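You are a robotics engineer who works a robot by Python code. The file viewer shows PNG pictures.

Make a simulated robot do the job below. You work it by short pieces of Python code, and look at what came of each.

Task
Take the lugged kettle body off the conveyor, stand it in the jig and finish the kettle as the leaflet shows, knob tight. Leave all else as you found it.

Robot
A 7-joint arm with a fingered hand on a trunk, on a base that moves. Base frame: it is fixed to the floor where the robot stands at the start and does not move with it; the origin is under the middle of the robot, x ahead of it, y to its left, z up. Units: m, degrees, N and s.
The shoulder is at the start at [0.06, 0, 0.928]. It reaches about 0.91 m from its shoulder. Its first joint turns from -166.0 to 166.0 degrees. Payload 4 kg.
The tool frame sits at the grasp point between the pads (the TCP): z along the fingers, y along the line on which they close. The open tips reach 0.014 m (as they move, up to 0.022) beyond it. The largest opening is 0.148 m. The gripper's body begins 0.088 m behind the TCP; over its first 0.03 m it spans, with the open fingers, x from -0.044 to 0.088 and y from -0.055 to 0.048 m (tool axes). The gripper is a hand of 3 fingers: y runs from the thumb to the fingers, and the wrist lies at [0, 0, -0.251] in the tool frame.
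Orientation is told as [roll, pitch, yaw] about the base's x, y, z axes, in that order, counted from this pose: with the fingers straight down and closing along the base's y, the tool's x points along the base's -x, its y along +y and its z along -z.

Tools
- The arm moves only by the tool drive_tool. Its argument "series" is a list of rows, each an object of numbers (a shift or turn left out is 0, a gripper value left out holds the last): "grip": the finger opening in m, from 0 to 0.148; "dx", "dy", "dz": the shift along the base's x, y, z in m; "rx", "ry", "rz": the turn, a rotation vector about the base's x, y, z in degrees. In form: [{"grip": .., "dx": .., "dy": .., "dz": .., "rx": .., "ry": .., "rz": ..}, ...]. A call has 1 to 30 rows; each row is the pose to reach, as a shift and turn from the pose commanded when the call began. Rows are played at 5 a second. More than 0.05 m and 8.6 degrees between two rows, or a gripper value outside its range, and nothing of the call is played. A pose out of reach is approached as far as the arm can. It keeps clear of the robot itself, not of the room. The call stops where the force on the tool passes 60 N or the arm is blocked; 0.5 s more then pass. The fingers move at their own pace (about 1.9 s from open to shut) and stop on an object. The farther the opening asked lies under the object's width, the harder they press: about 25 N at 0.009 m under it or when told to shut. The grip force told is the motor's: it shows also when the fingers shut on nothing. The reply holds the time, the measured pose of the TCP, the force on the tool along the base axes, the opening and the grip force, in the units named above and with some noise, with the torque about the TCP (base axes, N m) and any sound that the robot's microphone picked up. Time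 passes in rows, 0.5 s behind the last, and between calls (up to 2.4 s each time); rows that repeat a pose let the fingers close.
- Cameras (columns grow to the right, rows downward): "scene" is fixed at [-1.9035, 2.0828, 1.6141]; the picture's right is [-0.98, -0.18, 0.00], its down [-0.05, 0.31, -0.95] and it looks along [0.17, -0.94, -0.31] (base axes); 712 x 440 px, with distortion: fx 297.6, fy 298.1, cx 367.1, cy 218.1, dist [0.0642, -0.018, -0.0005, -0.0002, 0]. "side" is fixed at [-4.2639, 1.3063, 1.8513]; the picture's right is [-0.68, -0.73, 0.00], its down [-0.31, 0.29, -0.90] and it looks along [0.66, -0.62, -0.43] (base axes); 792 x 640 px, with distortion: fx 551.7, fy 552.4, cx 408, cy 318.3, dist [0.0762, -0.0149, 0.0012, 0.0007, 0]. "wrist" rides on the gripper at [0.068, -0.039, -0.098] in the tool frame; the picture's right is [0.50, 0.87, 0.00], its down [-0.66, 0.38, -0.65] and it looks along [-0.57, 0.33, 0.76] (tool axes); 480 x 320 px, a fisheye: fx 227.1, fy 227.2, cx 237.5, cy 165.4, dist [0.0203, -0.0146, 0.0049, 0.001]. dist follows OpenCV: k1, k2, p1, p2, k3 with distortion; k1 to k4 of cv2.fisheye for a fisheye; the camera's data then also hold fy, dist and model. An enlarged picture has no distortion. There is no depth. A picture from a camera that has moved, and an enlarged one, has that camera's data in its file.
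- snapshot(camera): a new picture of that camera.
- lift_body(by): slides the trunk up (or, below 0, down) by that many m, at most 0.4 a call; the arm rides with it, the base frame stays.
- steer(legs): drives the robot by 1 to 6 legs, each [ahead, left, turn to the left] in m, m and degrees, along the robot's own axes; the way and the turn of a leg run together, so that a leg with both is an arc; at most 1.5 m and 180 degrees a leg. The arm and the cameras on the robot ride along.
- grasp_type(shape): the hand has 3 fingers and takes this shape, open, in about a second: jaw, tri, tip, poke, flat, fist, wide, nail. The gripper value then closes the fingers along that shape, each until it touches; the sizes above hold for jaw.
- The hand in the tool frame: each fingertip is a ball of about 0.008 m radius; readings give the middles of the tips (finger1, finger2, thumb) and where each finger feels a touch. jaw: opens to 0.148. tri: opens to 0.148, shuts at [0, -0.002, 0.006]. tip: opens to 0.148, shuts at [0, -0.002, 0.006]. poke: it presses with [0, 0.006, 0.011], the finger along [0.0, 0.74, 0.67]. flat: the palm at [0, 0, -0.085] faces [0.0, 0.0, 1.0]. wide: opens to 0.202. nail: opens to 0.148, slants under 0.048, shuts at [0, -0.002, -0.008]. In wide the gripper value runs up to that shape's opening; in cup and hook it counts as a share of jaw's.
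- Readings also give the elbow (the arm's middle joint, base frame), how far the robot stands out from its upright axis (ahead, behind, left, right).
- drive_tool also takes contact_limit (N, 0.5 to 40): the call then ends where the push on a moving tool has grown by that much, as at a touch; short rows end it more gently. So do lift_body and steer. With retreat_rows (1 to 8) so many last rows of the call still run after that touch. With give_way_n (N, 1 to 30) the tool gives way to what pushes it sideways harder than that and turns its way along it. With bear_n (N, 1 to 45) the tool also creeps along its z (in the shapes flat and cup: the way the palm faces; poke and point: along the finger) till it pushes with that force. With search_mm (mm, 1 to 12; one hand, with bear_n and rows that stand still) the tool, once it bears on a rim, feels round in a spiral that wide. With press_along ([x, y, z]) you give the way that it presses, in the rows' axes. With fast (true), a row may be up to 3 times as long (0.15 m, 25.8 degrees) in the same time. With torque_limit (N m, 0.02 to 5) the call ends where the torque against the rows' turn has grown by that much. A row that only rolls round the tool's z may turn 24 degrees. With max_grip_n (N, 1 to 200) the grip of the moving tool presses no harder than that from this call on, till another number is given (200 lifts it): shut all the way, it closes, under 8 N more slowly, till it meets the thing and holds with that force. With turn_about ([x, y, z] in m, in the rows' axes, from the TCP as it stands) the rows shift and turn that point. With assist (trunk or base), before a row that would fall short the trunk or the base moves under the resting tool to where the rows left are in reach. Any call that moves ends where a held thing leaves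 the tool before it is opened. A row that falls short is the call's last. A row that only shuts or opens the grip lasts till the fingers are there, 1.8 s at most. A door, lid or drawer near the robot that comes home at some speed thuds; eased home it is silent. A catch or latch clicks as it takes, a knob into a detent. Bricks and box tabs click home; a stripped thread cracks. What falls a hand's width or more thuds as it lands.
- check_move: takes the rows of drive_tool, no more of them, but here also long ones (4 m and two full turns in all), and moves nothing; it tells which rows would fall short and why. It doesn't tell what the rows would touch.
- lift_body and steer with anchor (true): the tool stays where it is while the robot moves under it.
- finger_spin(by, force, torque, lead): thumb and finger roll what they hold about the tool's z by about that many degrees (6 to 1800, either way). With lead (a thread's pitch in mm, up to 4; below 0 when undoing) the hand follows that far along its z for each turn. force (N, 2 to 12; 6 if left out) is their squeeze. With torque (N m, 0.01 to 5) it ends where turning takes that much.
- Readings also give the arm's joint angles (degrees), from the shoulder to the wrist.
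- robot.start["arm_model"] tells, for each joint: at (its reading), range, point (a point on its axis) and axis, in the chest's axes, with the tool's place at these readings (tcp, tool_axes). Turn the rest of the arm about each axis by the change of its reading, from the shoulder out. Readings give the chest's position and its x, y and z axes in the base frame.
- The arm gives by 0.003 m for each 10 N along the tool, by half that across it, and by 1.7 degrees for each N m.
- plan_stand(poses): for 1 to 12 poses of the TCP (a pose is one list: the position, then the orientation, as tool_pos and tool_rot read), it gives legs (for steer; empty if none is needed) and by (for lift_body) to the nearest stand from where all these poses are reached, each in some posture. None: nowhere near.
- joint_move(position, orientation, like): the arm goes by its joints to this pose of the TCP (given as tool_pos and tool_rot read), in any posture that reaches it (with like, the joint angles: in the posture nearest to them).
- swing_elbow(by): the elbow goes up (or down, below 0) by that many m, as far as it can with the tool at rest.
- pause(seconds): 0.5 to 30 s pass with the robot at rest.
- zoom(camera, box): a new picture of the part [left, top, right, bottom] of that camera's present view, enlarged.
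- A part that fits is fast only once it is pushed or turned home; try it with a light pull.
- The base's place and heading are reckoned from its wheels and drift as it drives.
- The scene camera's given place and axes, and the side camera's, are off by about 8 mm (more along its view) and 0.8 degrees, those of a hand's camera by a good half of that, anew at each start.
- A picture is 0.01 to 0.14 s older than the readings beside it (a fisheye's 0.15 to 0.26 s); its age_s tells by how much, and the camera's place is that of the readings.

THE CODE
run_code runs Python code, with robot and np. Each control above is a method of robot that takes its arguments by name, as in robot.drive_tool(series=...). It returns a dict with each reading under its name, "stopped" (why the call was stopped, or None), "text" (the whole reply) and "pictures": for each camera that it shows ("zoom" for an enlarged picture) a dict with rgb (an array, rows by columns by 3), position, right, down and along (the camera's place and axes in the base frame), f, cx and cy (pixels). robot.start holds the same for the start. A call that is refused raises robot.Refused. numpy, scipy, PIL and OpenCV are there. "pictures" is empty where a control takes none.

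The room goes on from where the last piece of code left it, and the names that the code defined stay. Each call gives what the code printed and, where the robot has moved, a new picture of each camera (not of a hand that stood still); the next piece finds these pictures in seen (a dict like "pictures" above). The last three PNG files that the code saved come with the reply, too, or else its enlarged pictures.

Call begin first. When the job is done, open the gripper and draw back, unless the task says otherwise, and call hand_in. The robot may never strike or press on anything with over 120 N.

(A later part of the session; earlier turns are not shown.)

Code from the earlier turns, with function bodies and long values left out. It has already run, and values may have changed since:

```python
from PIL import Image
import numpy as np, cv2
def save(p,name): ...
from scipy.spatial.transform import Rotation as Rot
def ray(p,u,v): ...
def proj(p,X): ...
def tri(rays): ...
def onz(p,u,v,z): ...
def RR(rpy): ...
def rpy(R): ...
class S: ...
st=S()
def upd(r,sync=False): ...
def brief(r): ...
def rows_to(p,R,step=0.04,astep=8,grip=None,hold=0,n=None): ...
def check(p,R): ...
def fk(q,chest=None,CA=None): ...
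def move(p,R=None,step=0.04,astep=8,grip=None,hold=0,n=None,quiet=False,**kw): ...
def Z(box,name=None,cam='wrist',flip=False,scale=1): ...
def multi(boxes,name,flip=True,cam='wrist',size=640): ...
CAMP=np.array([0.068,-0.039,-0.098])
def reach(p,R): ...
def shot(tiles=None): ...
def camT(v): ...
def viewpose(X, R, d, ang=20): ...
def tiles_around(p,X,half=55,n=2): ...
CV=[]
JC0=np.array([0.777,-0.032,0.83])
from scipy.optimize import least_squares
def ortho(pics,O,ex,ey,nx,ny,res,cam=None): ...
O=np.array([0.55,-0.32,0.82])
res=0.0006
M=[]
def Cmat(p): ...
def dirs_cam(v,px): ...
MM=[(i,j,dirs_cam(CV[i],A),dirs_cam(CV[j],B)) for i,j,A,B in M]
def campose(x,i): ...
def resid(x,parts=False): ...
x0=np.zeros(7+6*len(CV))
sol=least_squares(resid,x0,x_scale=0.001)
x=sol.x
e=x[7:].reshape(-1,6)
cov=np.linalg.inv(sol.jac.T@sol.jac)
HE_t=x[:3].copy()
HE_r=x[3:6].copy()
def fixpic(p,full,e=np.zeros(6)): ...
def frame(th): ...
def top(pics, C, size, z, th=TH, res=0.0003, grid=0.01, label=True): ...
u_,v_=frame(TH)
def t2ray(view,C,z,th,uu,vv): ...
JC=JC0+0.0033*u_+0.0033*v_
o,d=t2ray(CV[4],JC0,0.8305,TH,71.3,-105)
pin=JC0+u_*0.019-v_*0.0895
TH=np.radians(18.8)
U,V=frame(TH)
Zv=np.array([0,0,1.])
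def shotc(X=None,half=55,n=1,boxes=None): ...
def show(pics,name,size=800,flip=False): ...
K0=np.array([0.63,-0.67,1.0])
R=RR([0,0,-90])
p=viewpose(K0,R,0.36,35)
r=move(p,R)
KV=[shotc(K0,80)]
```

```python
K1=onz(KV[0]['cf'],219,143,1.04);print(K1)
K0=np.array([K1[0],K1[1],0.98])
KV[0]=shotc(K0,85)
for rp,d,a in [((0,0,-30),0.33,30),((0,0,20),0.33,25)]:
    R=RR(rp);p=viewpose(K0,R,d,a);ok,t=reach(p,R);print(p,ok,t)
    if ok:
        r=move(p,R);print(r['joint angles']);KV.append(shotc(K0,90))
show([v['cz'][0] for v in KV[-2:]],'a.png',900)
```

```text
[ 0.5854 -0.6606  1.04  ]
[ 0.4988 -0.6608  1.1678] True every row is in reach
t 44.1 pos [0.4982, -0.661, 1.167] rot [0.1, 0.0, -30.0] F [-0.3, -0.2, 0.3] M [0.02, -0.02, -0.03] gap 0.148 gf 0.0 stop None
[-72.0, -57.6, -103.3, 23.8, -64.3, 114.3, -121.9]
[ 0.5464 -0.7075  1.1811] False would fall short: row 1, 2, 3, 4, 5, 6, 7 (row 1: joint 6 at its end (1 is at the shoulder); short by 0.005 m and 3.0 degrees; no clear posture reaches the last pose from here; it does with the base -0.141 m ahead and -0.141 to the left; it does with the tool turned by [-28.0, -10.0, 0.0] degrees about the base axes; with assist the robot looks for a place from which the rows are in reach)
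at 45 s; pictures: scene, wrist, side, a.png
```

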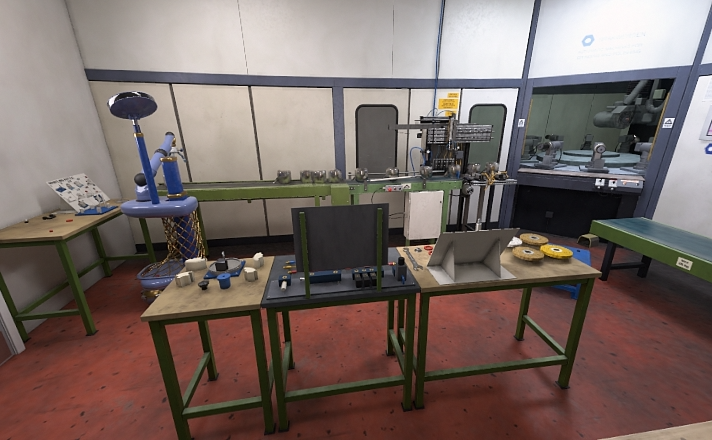

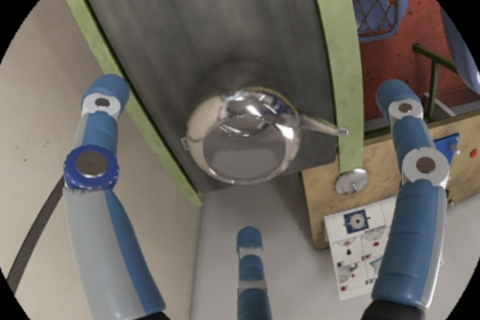

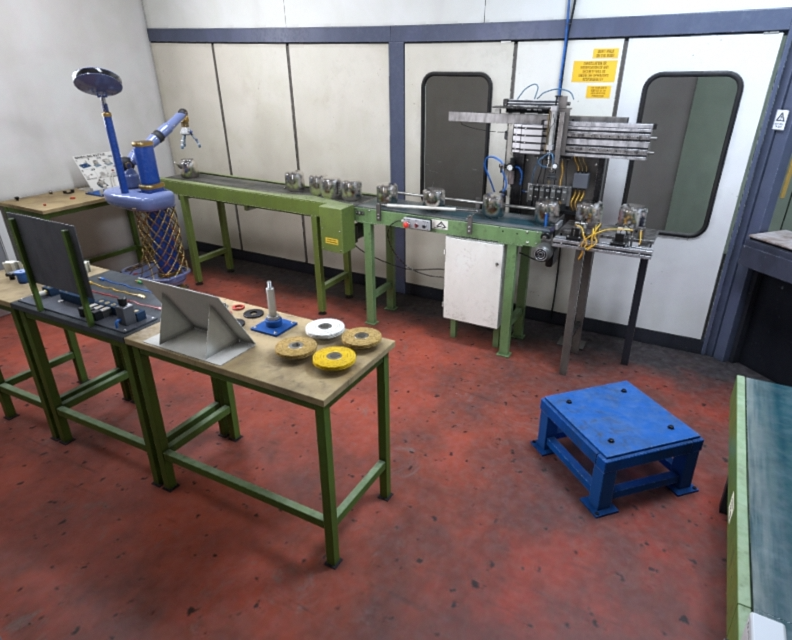

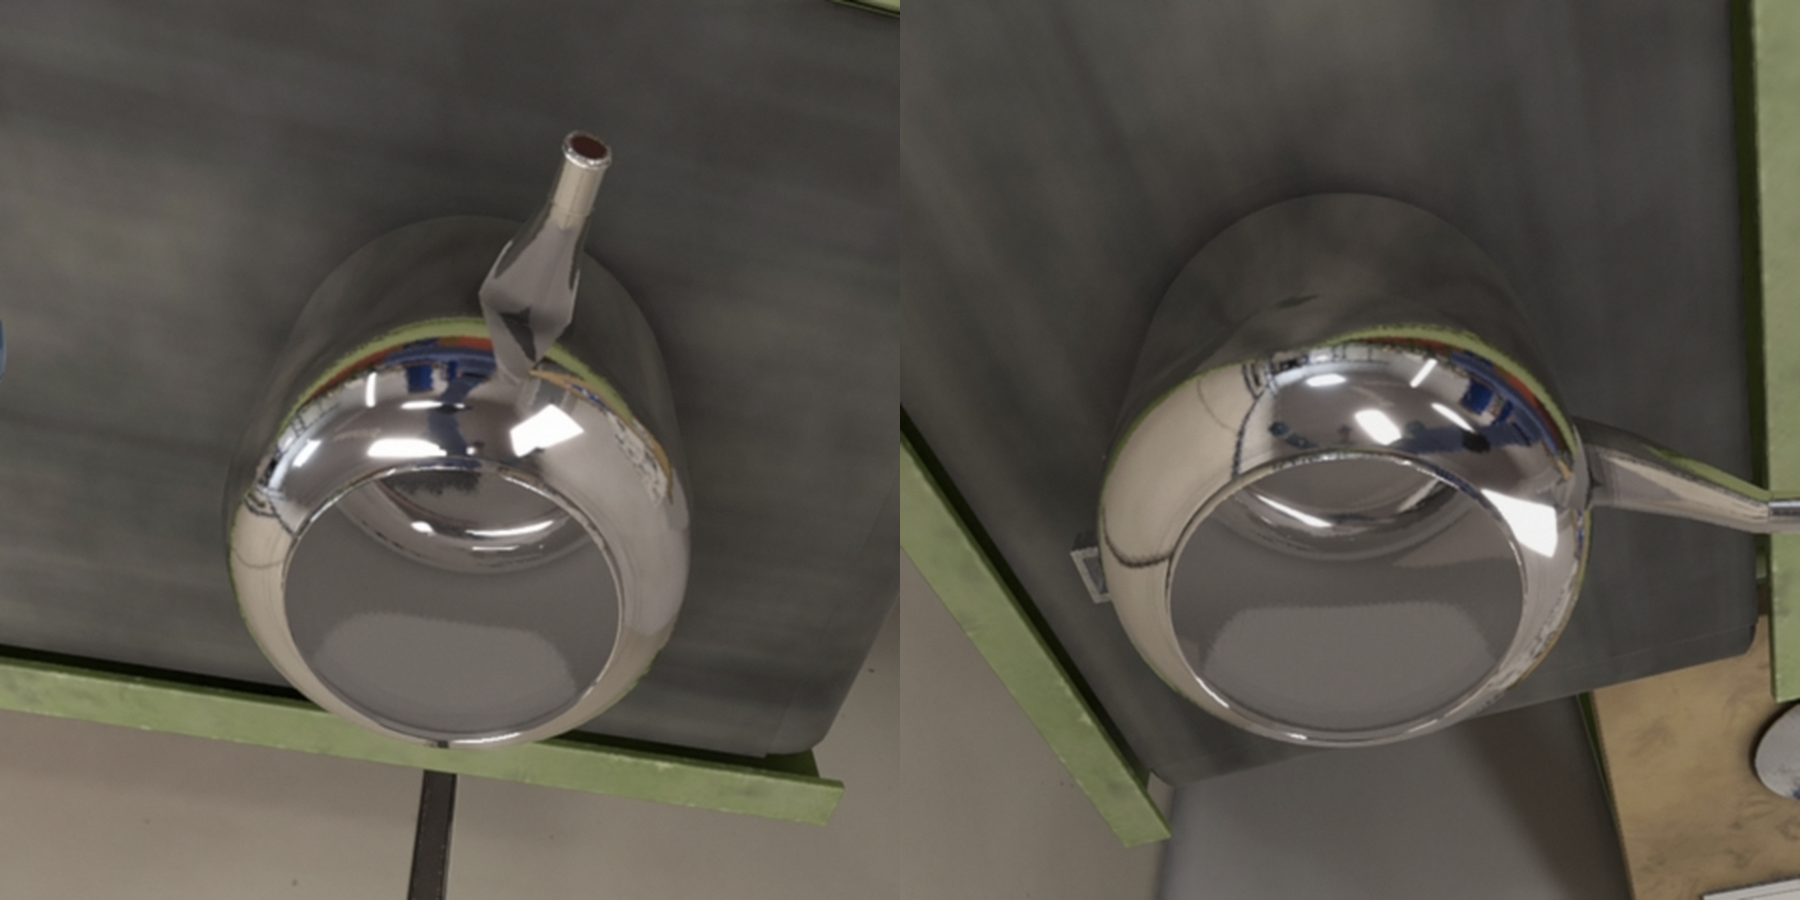

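```python
def rayd(p,u,v,size=900):
    s=p['rgb'].shape[1]/size;return ray(p,(u+0.5)*s-0.5,(v+0.5)*s-0.5)
def fitcircle(obs,x0,size=900,fixz=None):
    rs=[rayd(p,u,v,size) for p,pts in obs for u,v in pts]
    def f(x):
        z=x[2] if fixz is None else fixz
        return [np.linalg.norm((o+d*(z-o[2])/d[2])[:2]-x[:2])-x[3] for o,d in rs]
    s=least_squares(f,x0,x_scale=0.001);return s.x,np.round(np.std(s.fun),5)
a,b=KV[0]['cz'][0],KV[1]['cz'][0]
kx,er=fitcircle([(a,[(285,600),(300,535),(350,482),(440,460),(520,474),(585,520),(622,600),(600,680),(540,726),(460,742),(380,728),(310,670)]),(b,[(268,600),(290,524),(350,472),(440,452),(520,465),(590,513),(626,600),(600,675),(530,725),(440,738),(360,722),(295,675)])],[0.585,-0.66,1.04,0.045]);print(kx,er)
print('spout tip',tri([rayd(a,588,148),ray(KV[1]['cf'],348,132)]))
print('rail corner',tri([rayd(a,843,786),rayd(b,229,846)]))
# body radius from side silhouettes
for p,pts in [(a,[(237,430),(675,410),(226,530),(690,540)]),(b,[(215,420),(660,390)])]:
    for u,v in pts:
        o,d=rayd(p,u,v);n=np.cross(d,[0,0,1]);n/=np.linalg.norm(n);X,_=tri([(o,d),(np.array([kx[0],kx[1],0]),Zv)]);print(round(float((o-np.array([kx[0],kx[1],0]))@n),4),X[2].round(3))
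KV[1]['z2']=fixpic(Z([300,90,380,170]),KV[1]['full'])
show([KV[1]['z2'],Z([160,140,220,190],cam='side')],'a.png',800)
```

```text
[ 0.5839 -0.6612  1.0475  0.0502] 0.001
spout tip (array([ 0.5537, -0.5365,  1.0431]), [0.0007, 0.0007])
rail corner (array([ 0.8876, -0.7811,  0.8793]), [0.0085, 0.0085])
0.0757 1.015
-0.0756 0.955
0.0669 1.057
-0.0718 1.036
0.0758 0.992
-0.0763 0.985
at 45 s; pictures: a.png
```

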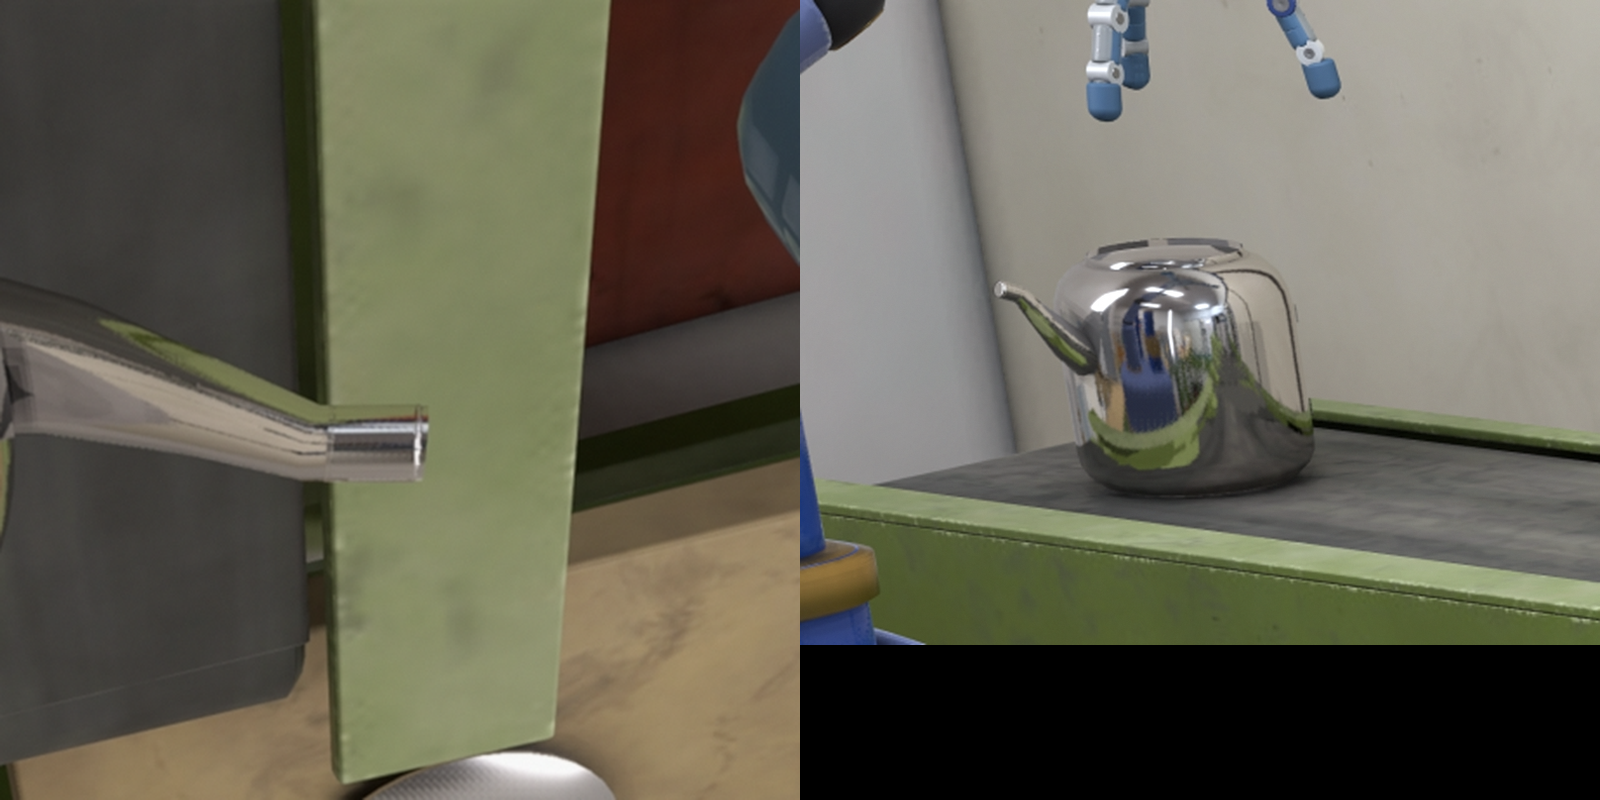

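```python
r=move([0.53,-0.58,1.17],RR([0,0,-30]))
r=upd(robot.grasp_type(shape='wide'));print(r['fingertips'],r['finger_gap'])
def grip(g,n=1,quiet=False,**kw):
    r=upd(robot.drive_tool(series=[{'grip':float(g)}]*n,**kw))
    if not quiet: brief(r);print(r['fingertips'],[ (k,r[k]) for k in r if 'touch' in k or 'feel' in k or 'sound' in k])
    return r
r=grip(0.202)
za=Z([150,105,210,165],cam='side')
r=grip(0.175);r=grip(0.152)
zb=Z([150,105,210,165],cam='side')
r=grip(0.202)
show([za,zb],'a.png',800)
```

```text
t 45.6 pos [0.5274, -0.5799, 1.1668] rot [-0.2, 0.0, -30.0] F [0.5, -0.1, 0.1] M [0.01, -0.02, 0.01] gap 0.148 gf 0.0 stop None
[[0.0945, 0.0549, -0.0113], [-0.0944, 0.0544, -0.0106], [-0.0002, -0.1093, -0.0142]] 0.2019
t 46.8 pos [0.5284, -0.5777, 1.1683] rot [0.1, 0.0, -29.9] F [0.1, -0.6, -0.2] M [0.0, 0.03, 0.03] gap 0.2019 gf 0.0 stop None
[[0.0948, 0.0545, -0.0117], [-0.095, 0.0546, -0.0113], [-0.0002, -0.1093, -0.0142]] []
t 48.3 pos [0.5284, -0.5777, 1.1683] rot [0.1, 0.0, -29.9] F [0.7, 1.0, 0.3] M [0.03, -0.02, -0.05] gap 0.17 gf 0.1 stop None
[[0.0813, 0.0465, -0.0012], [-0.0807, 0.0472, -0.0007], [-0.0001, -0.094, -0.0026]] []
t 49.6 pos [0.5284, -0.5777, 1.1683] rot [0.1, 0.0, -29.9] F [0.1, -0.4, -0.2] M [-0.01, 0.0, -0.03] gap 0.148 gf 0.0 stop None
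[[0.0699, 0.0407, 0.0058], [-0.0692, 0.0411, 0.0061], [-0.0002, -0.0838, 0.0052]] []
t 50.6 pos [0.5284, -0.5777, 1.1683] rot [0.0, 0.0, -29.9] F [-0.1, 0.1, -0.3] M [0.02, -0.03, 0.02] gap 0.2021 gf 0.1 stop None
[[0.0951, 0.0547, -0.0126], [-0.0948, 0.0553, -0.0125], [0.0001, -0.1095, -0.014]] []
at 51 s; pictures: scene, wrist, side, a.png
```

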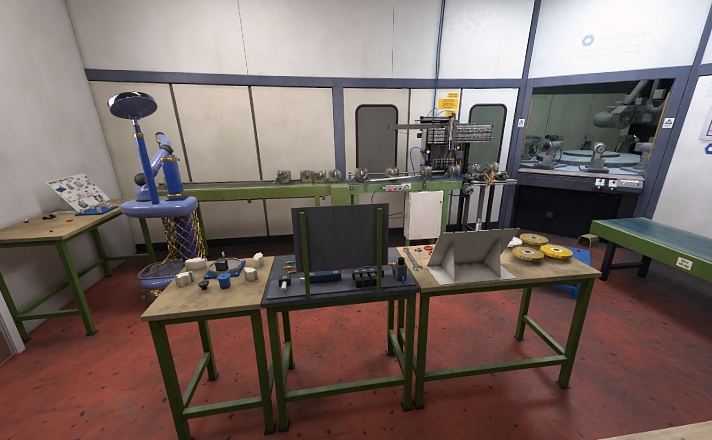

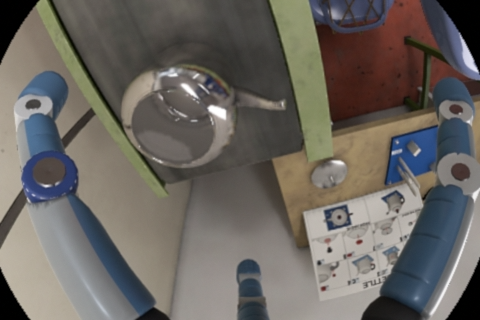

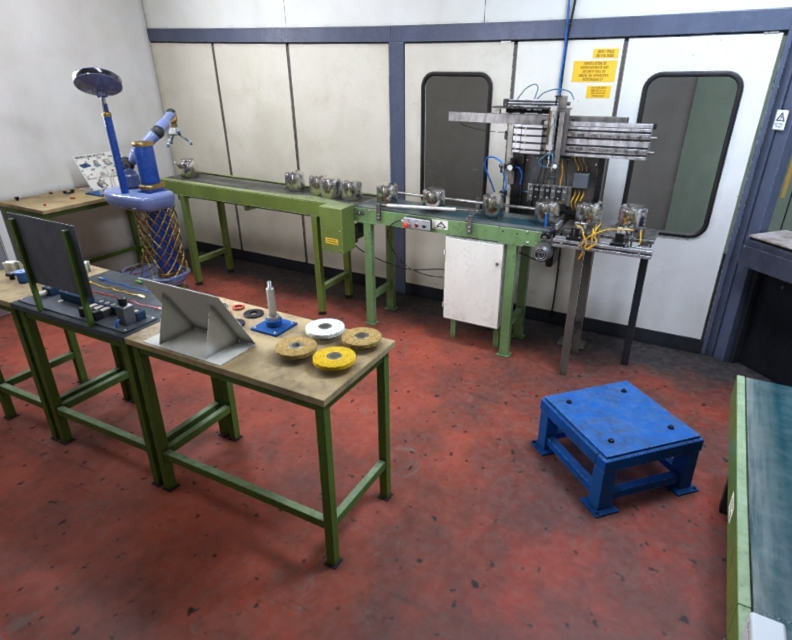

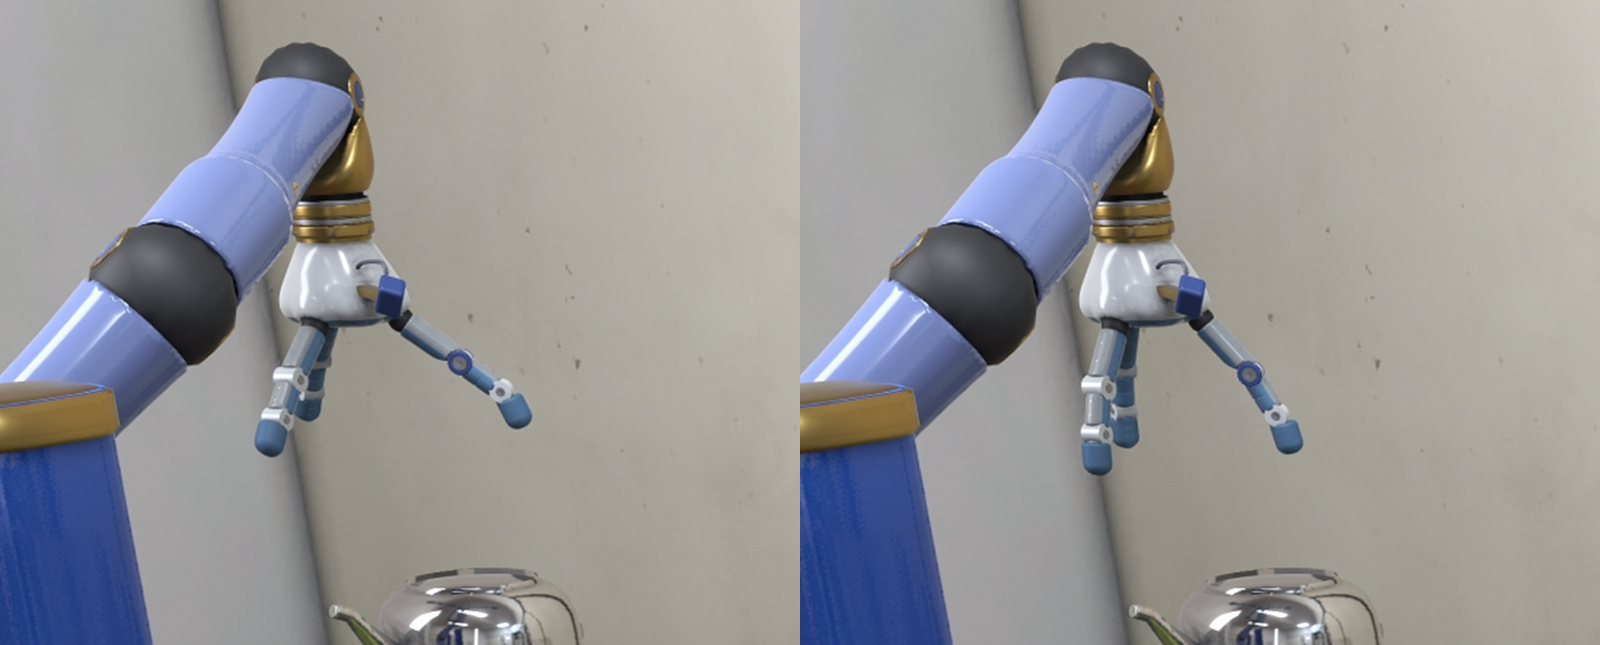

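```python
r=upd(robot.lift_body(by=0.05),True)
r=move([0.55,-0.55,1.17],RR([0,0,-110]))
KC=np.array([0.5839,-0.6612,1.0475])
R=RR([0,0,-196.4]);p=np.array([KC[0],KC[1],1.12]);print(reach(p,R))
r=move([0.57,-0.62,1.15],R);r=move(p,R);print(r['joint angles'])
v=shotc(KC-[0,0,0.03],110);KV.append(v)
def drawcirc(p,C,r,col=(0,255,0),im=None,scale=2,n=90,ax=None):
    if im is None: im=cv2.resize(p['rgb'],None,fx=scale,fy=scale,interpolation=cv2.INTER_CUBIC)
    t=np.linspace(0,2*np.pi,n)
    if ax is None: e1,e2=np.array([1.,0,0]),np.array([0,1.,0])
    else:
        e1=np.cross(ax,[0.3,0.5,0.81]);e1/=np.linalg.norm(e1);e2=np.cross(ax,e1)
    uv=(proj(p,np.array(C)+r*(np.cos(t)[:,None]*e1+np.sin(t)[:,None]*e2))+0.5)*scale-0.5
    for q in uv: cv2.circle(im,(int(round(q[0])),int(round(q[1]))),1,col,-1)
    return im
im=drawcirc(v['cz'][0],KC,0.0502);Image.fromarray(im).save('a.png')
```

```text
t 54.4 pos [0.5504, -0.55, 1.1695] rot [-0.2, 0.0, -109.8] F [0.0, 0.5, -0.1] M [0.0, 0.0, 0.03] gap 0.2021 gf 0.0 stop None
(True, 'every row is in reach')
t 56.9 pos [0.5699, -0.6222, 1.1507] rot [-0.5, 0.0, 163.1] F [-0.1, 0.5, -0.5] M [0.04, 0.01, 0.05] gap 0.2021 gf 0.2 stop None
t 57.7 pos [0.5828, -0.6626, 1.1199] rot [-0.4, 0.0, 163.5] F [-0.3, -0.1, -0.6] M [-0.03, 0.01, 0.01] gap 0.2021 gf 0.1 stop None
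[-76.8, -58.0, -126.2, 37.9, -43.1, 96.6, 53.9]
at 58 s; pictures: scene, wrist, side, a.png
```

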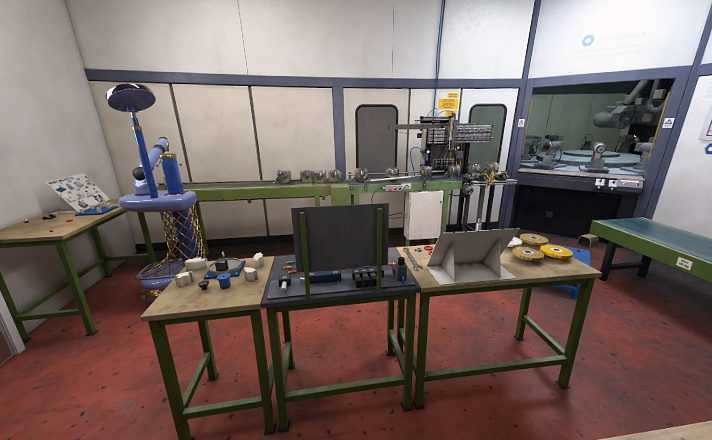

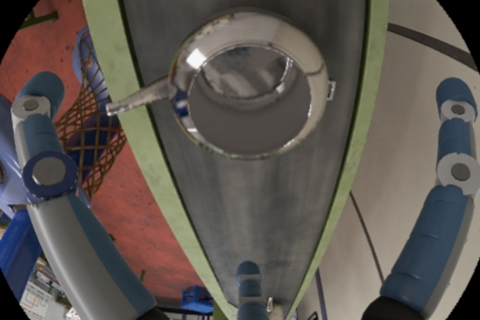

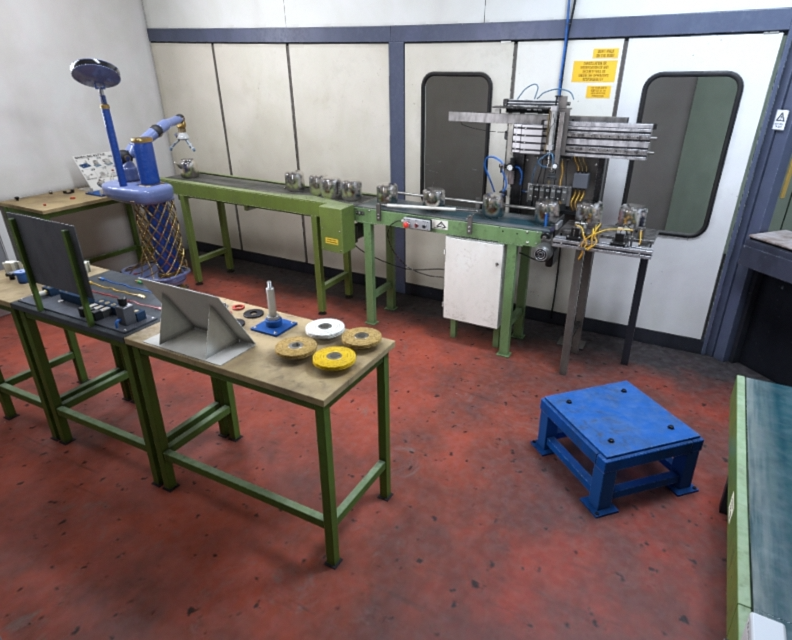

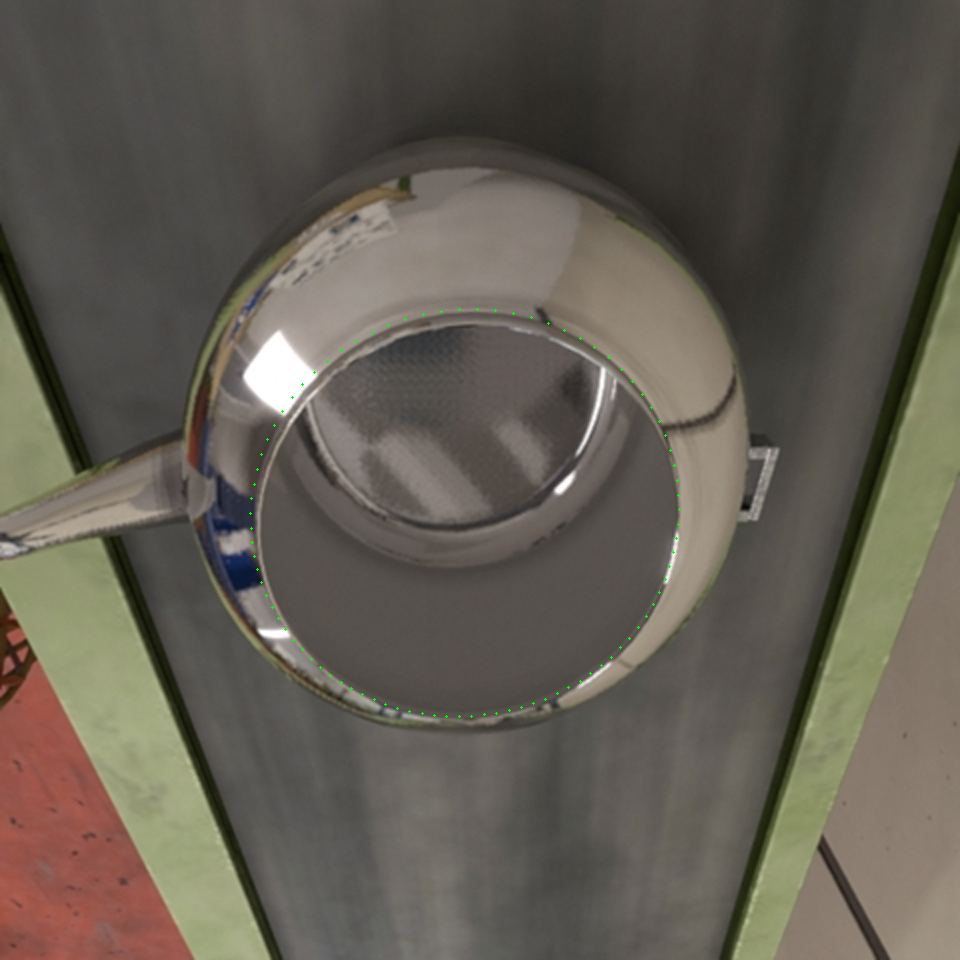

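```python
r=move([KC[0]+0.0005,KC[1]+0.0005,1.05],R)
r=move([KC[0]+0.0005,KC[1]+0.0005,1.000],R,step=0.01,contact_limit=4)
print(r['text'])
show([Z([160,135,210,185],cam='side')],'a.png',800)
```

```text
t 59.0 pos [0.583, -0.6597, 1.0498] rot [-0.3, 0.1, 163.5] F [0.2, -0.4, 0.3] M [0.02, 0.03, 0.0] gap 0.2021 gf 0.0 stop None
t 61.4 pos [0.5835, -0.6626, 0.9999] rot [-0.3, 0.1, 163.5] F [-0.8, -0.7, 0.2] M [0.0, 0.02, 0.0] gap 0.2021 gf 0.1 stop None
time: 61.4
tool_pos: [0.5835, -0.6626, 0.9999]
tool_rot: [-0.3, 0.1, 163.5]
force: [-0.8, -0.7, 0.2]
moment: [0.0, 0.02, 0.0]
finger_gap: 0.2021
grasp_force: 0.1
shape: wide
fingertips: [[0.0958, 0.0547, -0.0117], [-0.0954, 0.056, -0.0124], [0.0001, -0.1095, -0.014]]
joint angles: [-70.1, -63.6, -124.1, 56.0, -48.5, 80.5, 61.2]
elbow: [0.3773, -0.4175, 1.2814]
joints allow a turn about the tool's z of: [120.0, -240.0]
trunk travel left (down, up): [-0.583, 0.007]
robot x, y, heading: [0.2866, -0.1248, 20.6]
stands out: [0.261, 0.347, 0.355, 0.722]
chest position: [0.2856, -0.127, 1.1488]
chest axes: [[0.9362, 0.3515, 0.0001], [-0.3515, 0.9362, 0.0002], [0.0, -0.0002, 1.0]]
at 61 s; pictures: scene, wrist, side, a.png
```

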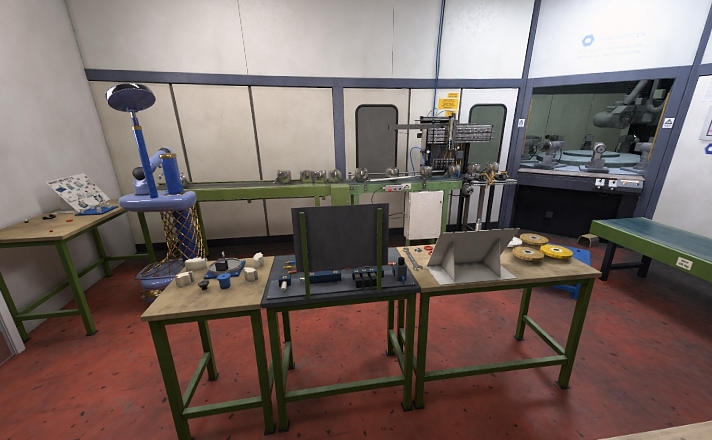

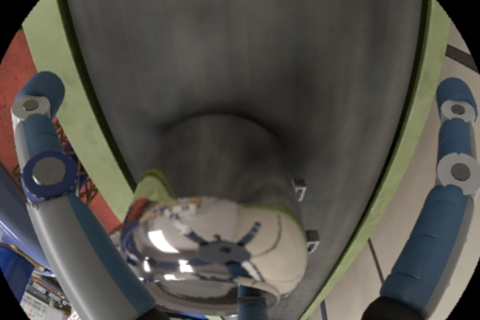

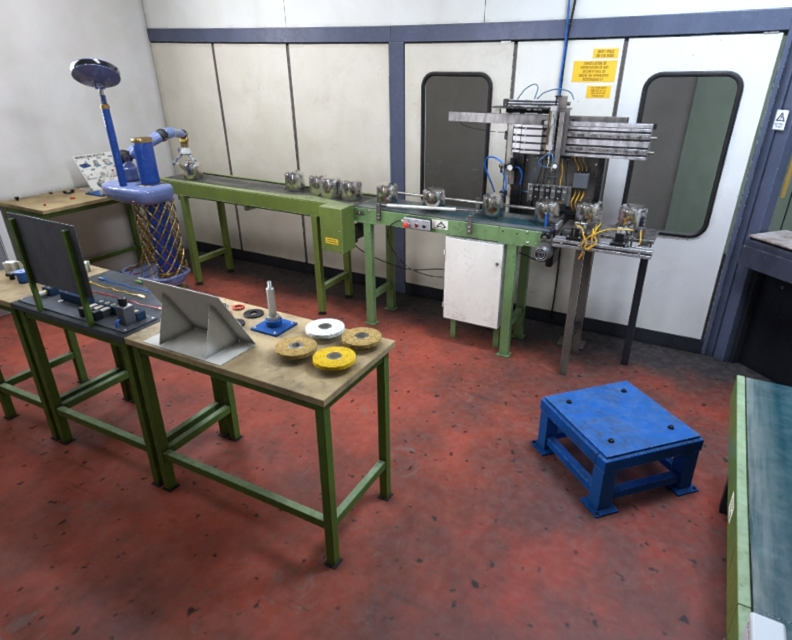

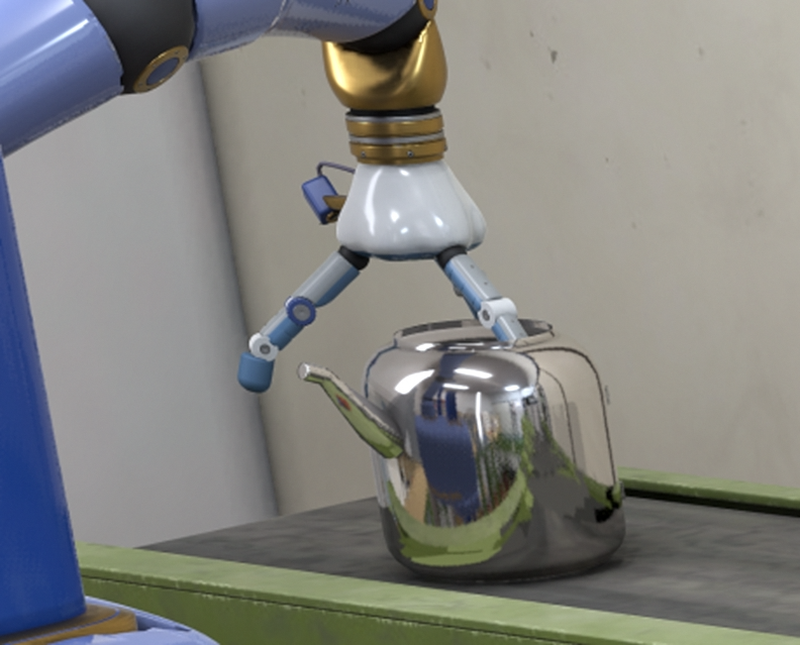

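```python
p=robot.snapshot(camera='wrist')['pictures']['wrist'];pf=fixpic(p,p)
im=drawcirc(pf,KC,0.0502,scale=3)
im=drawcirc(pf,KC-0.12*U,0.0502,col=(255,0,0),im=im,scale=3)
Image.fromarray(im).save('a.png')
show([Z([130,150,190,200],cam='scene'),Z([270,150,400,220],cam='side')],'b.png',800)
show([Z([190,240,320,320])],'c.png',800)
```

```text
at 61 s; pictures: a.png, b.png, c.png
```

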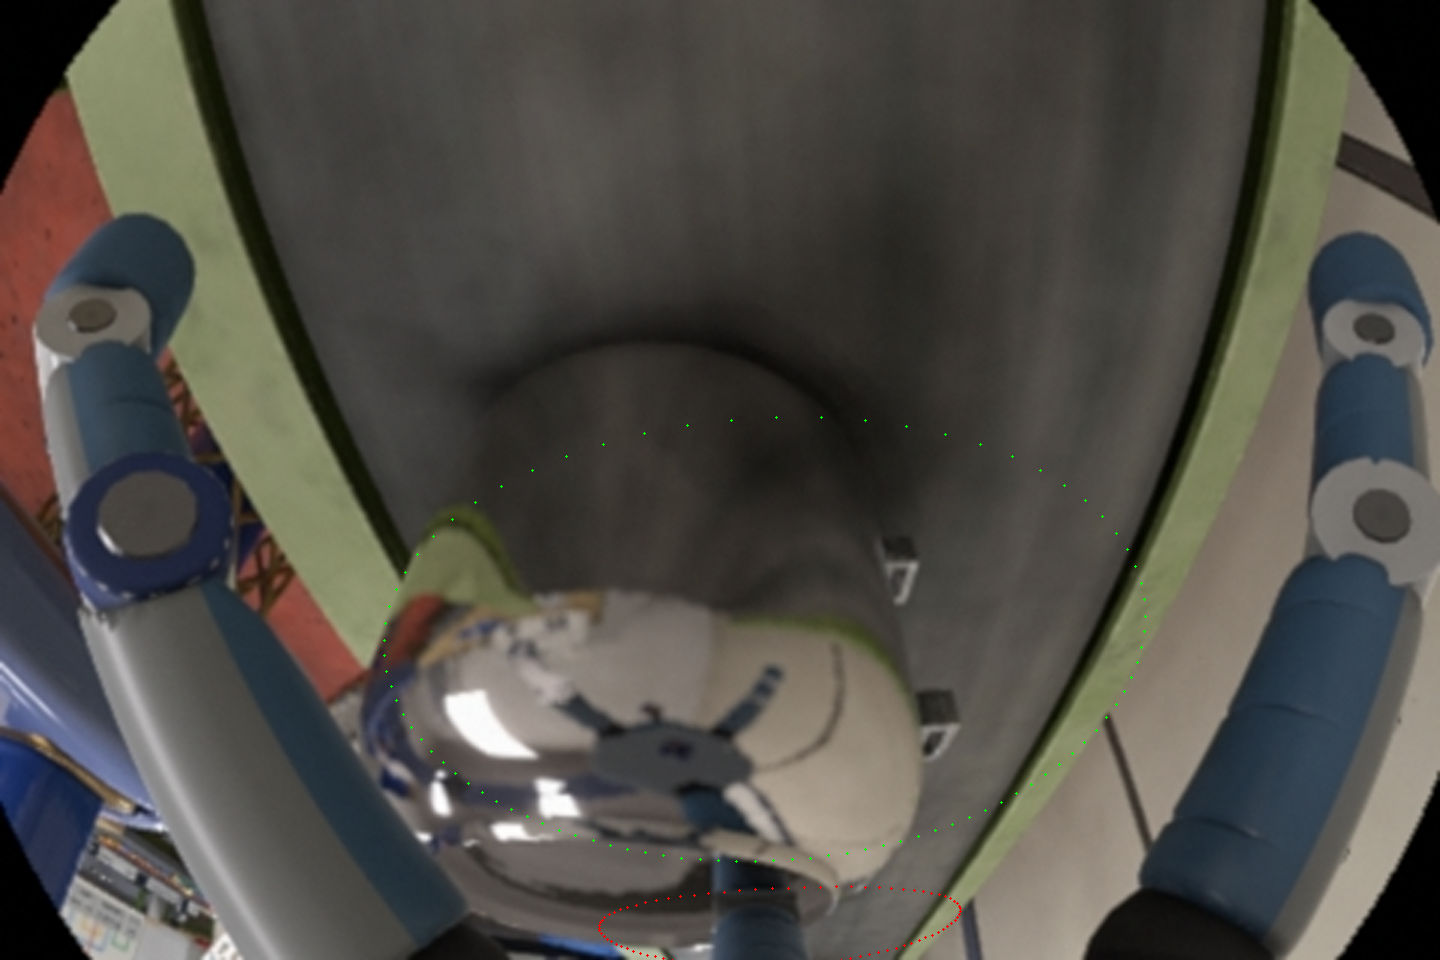

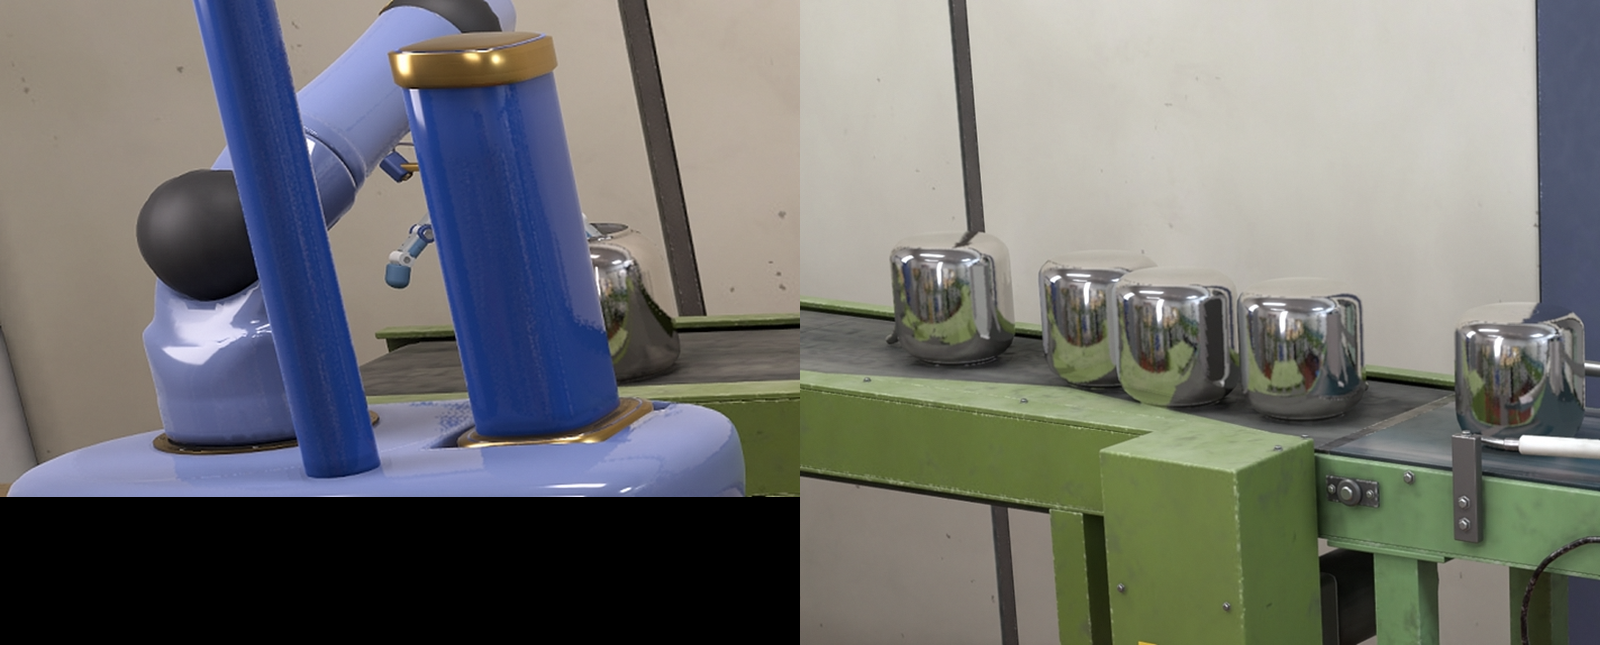

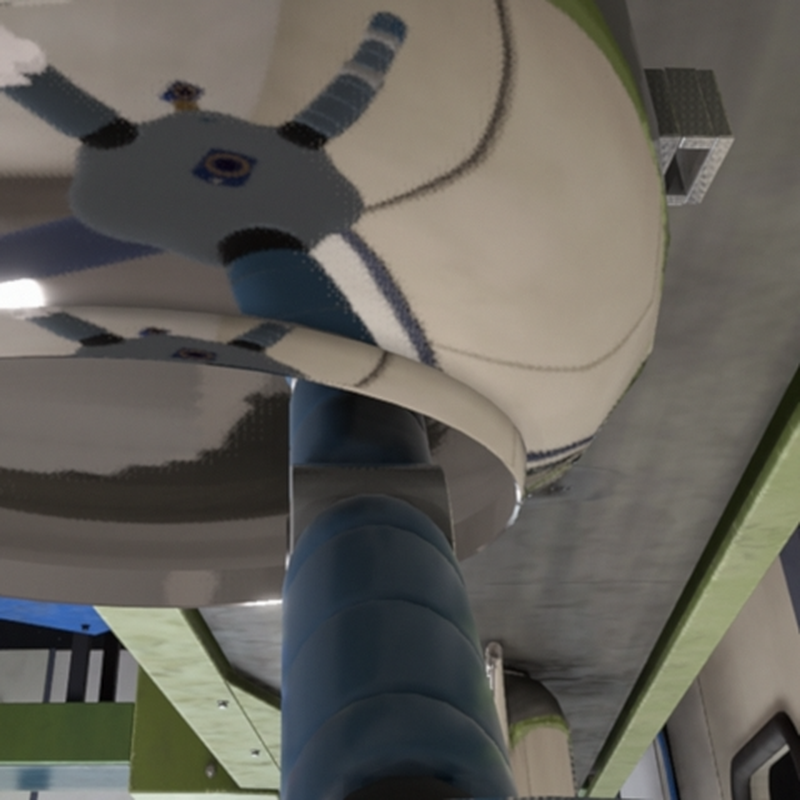

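```python
r=move([st.p[0],st.p[1],1.075],step=0.015,contact_limit=4)
T=[]
for i in range(3):
    v=shotc();T.append(v);print(st.last['time'])
show([v['full'] for v in T],'a.png',600)
```

```text
t 64.9 pos [0.585, -0.6622, 1.0747] rot [-0.3, 0.2, 163.5] F [0.3, -0.2, 0.8] M [0.04, 0.01, 0.0] gap 0.2021 gf 0.0 stop None
65.4
65.9
66.4
at 66 s; pictures: scene, wrist, side, a.png
```

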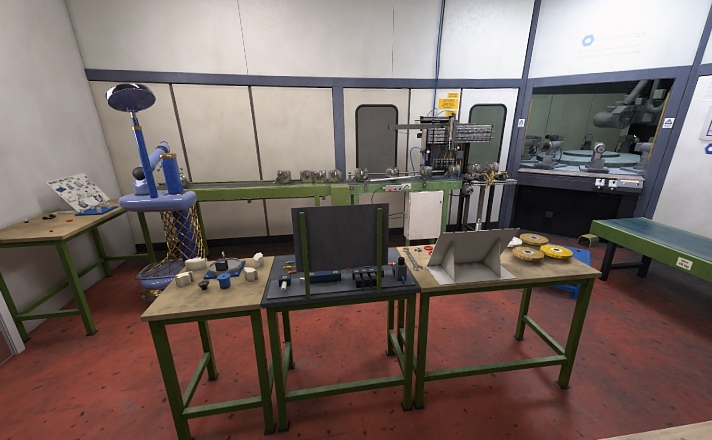

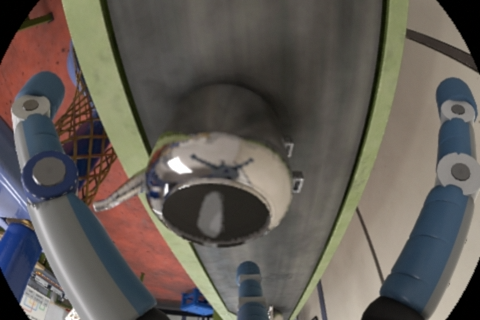

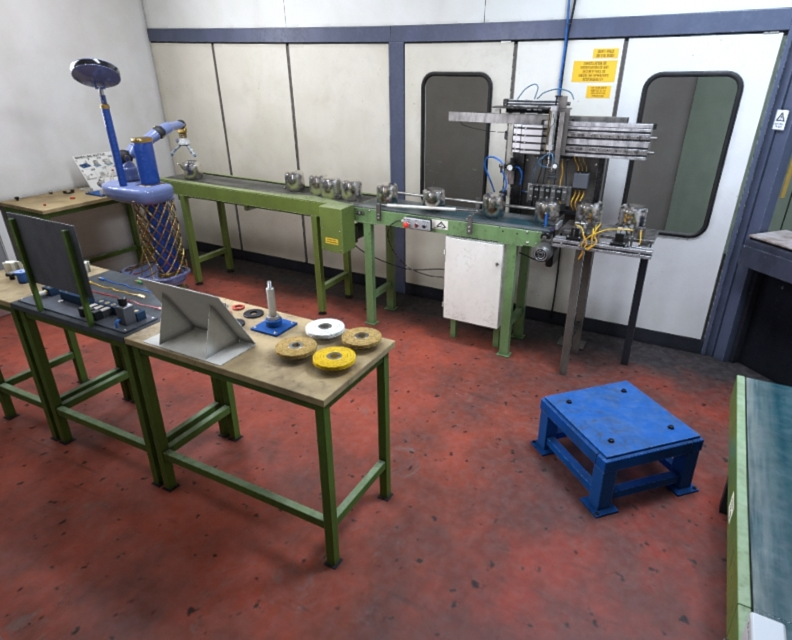

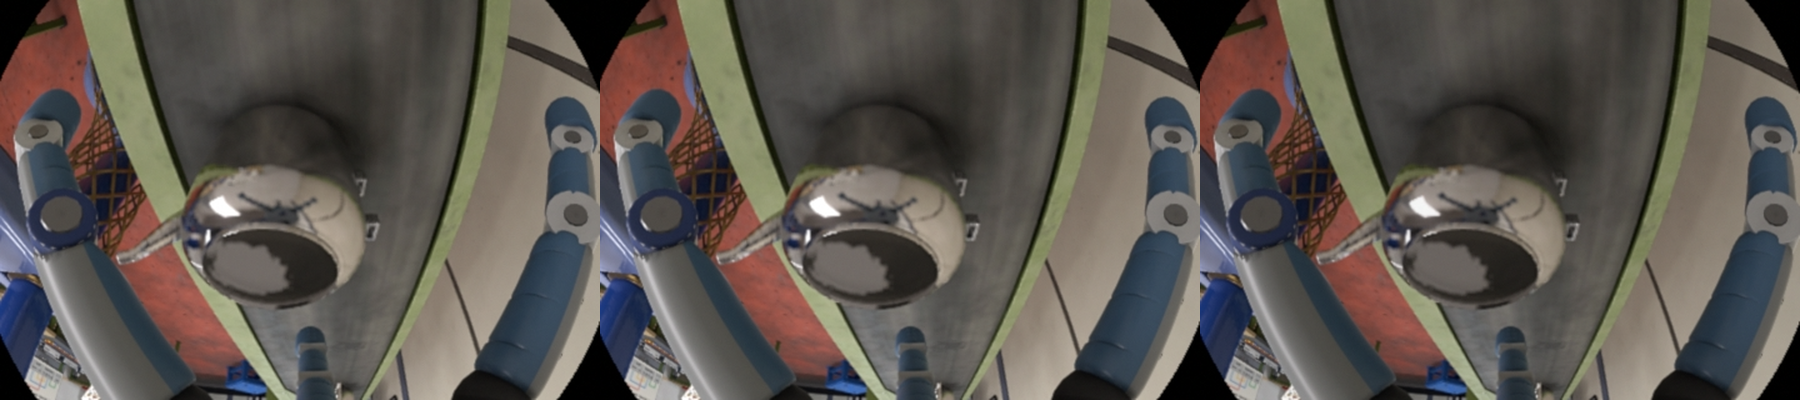

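```python
K1=onz(T[-1]['cf'],216,214,1.0475);print(K1,K1-KC)
v1=shotc(K1-[0,0,0.02],100)
r=move([K1[0]+0.01,K1[1],1.12])
v2=shotc(K1-[0,0,0.02],110)
show([v1['cz'][0],v2['cz'][0]],'a.png',900)
```

```text
[ 0.5    -0.6534  1.0475] [-0.0839  0.0078  0.    ]
t 68.0 pos [0.5102, -0.6524, 1.1218] rot [-0.3, 0.2, 163.6] F [0.9, -0.6, 0.0] M [0.02, 0.01, 0.0] gap 0.2021 gf 0.0 stop None
at 68 s; pictures: scene, wrist, side, a.png
```

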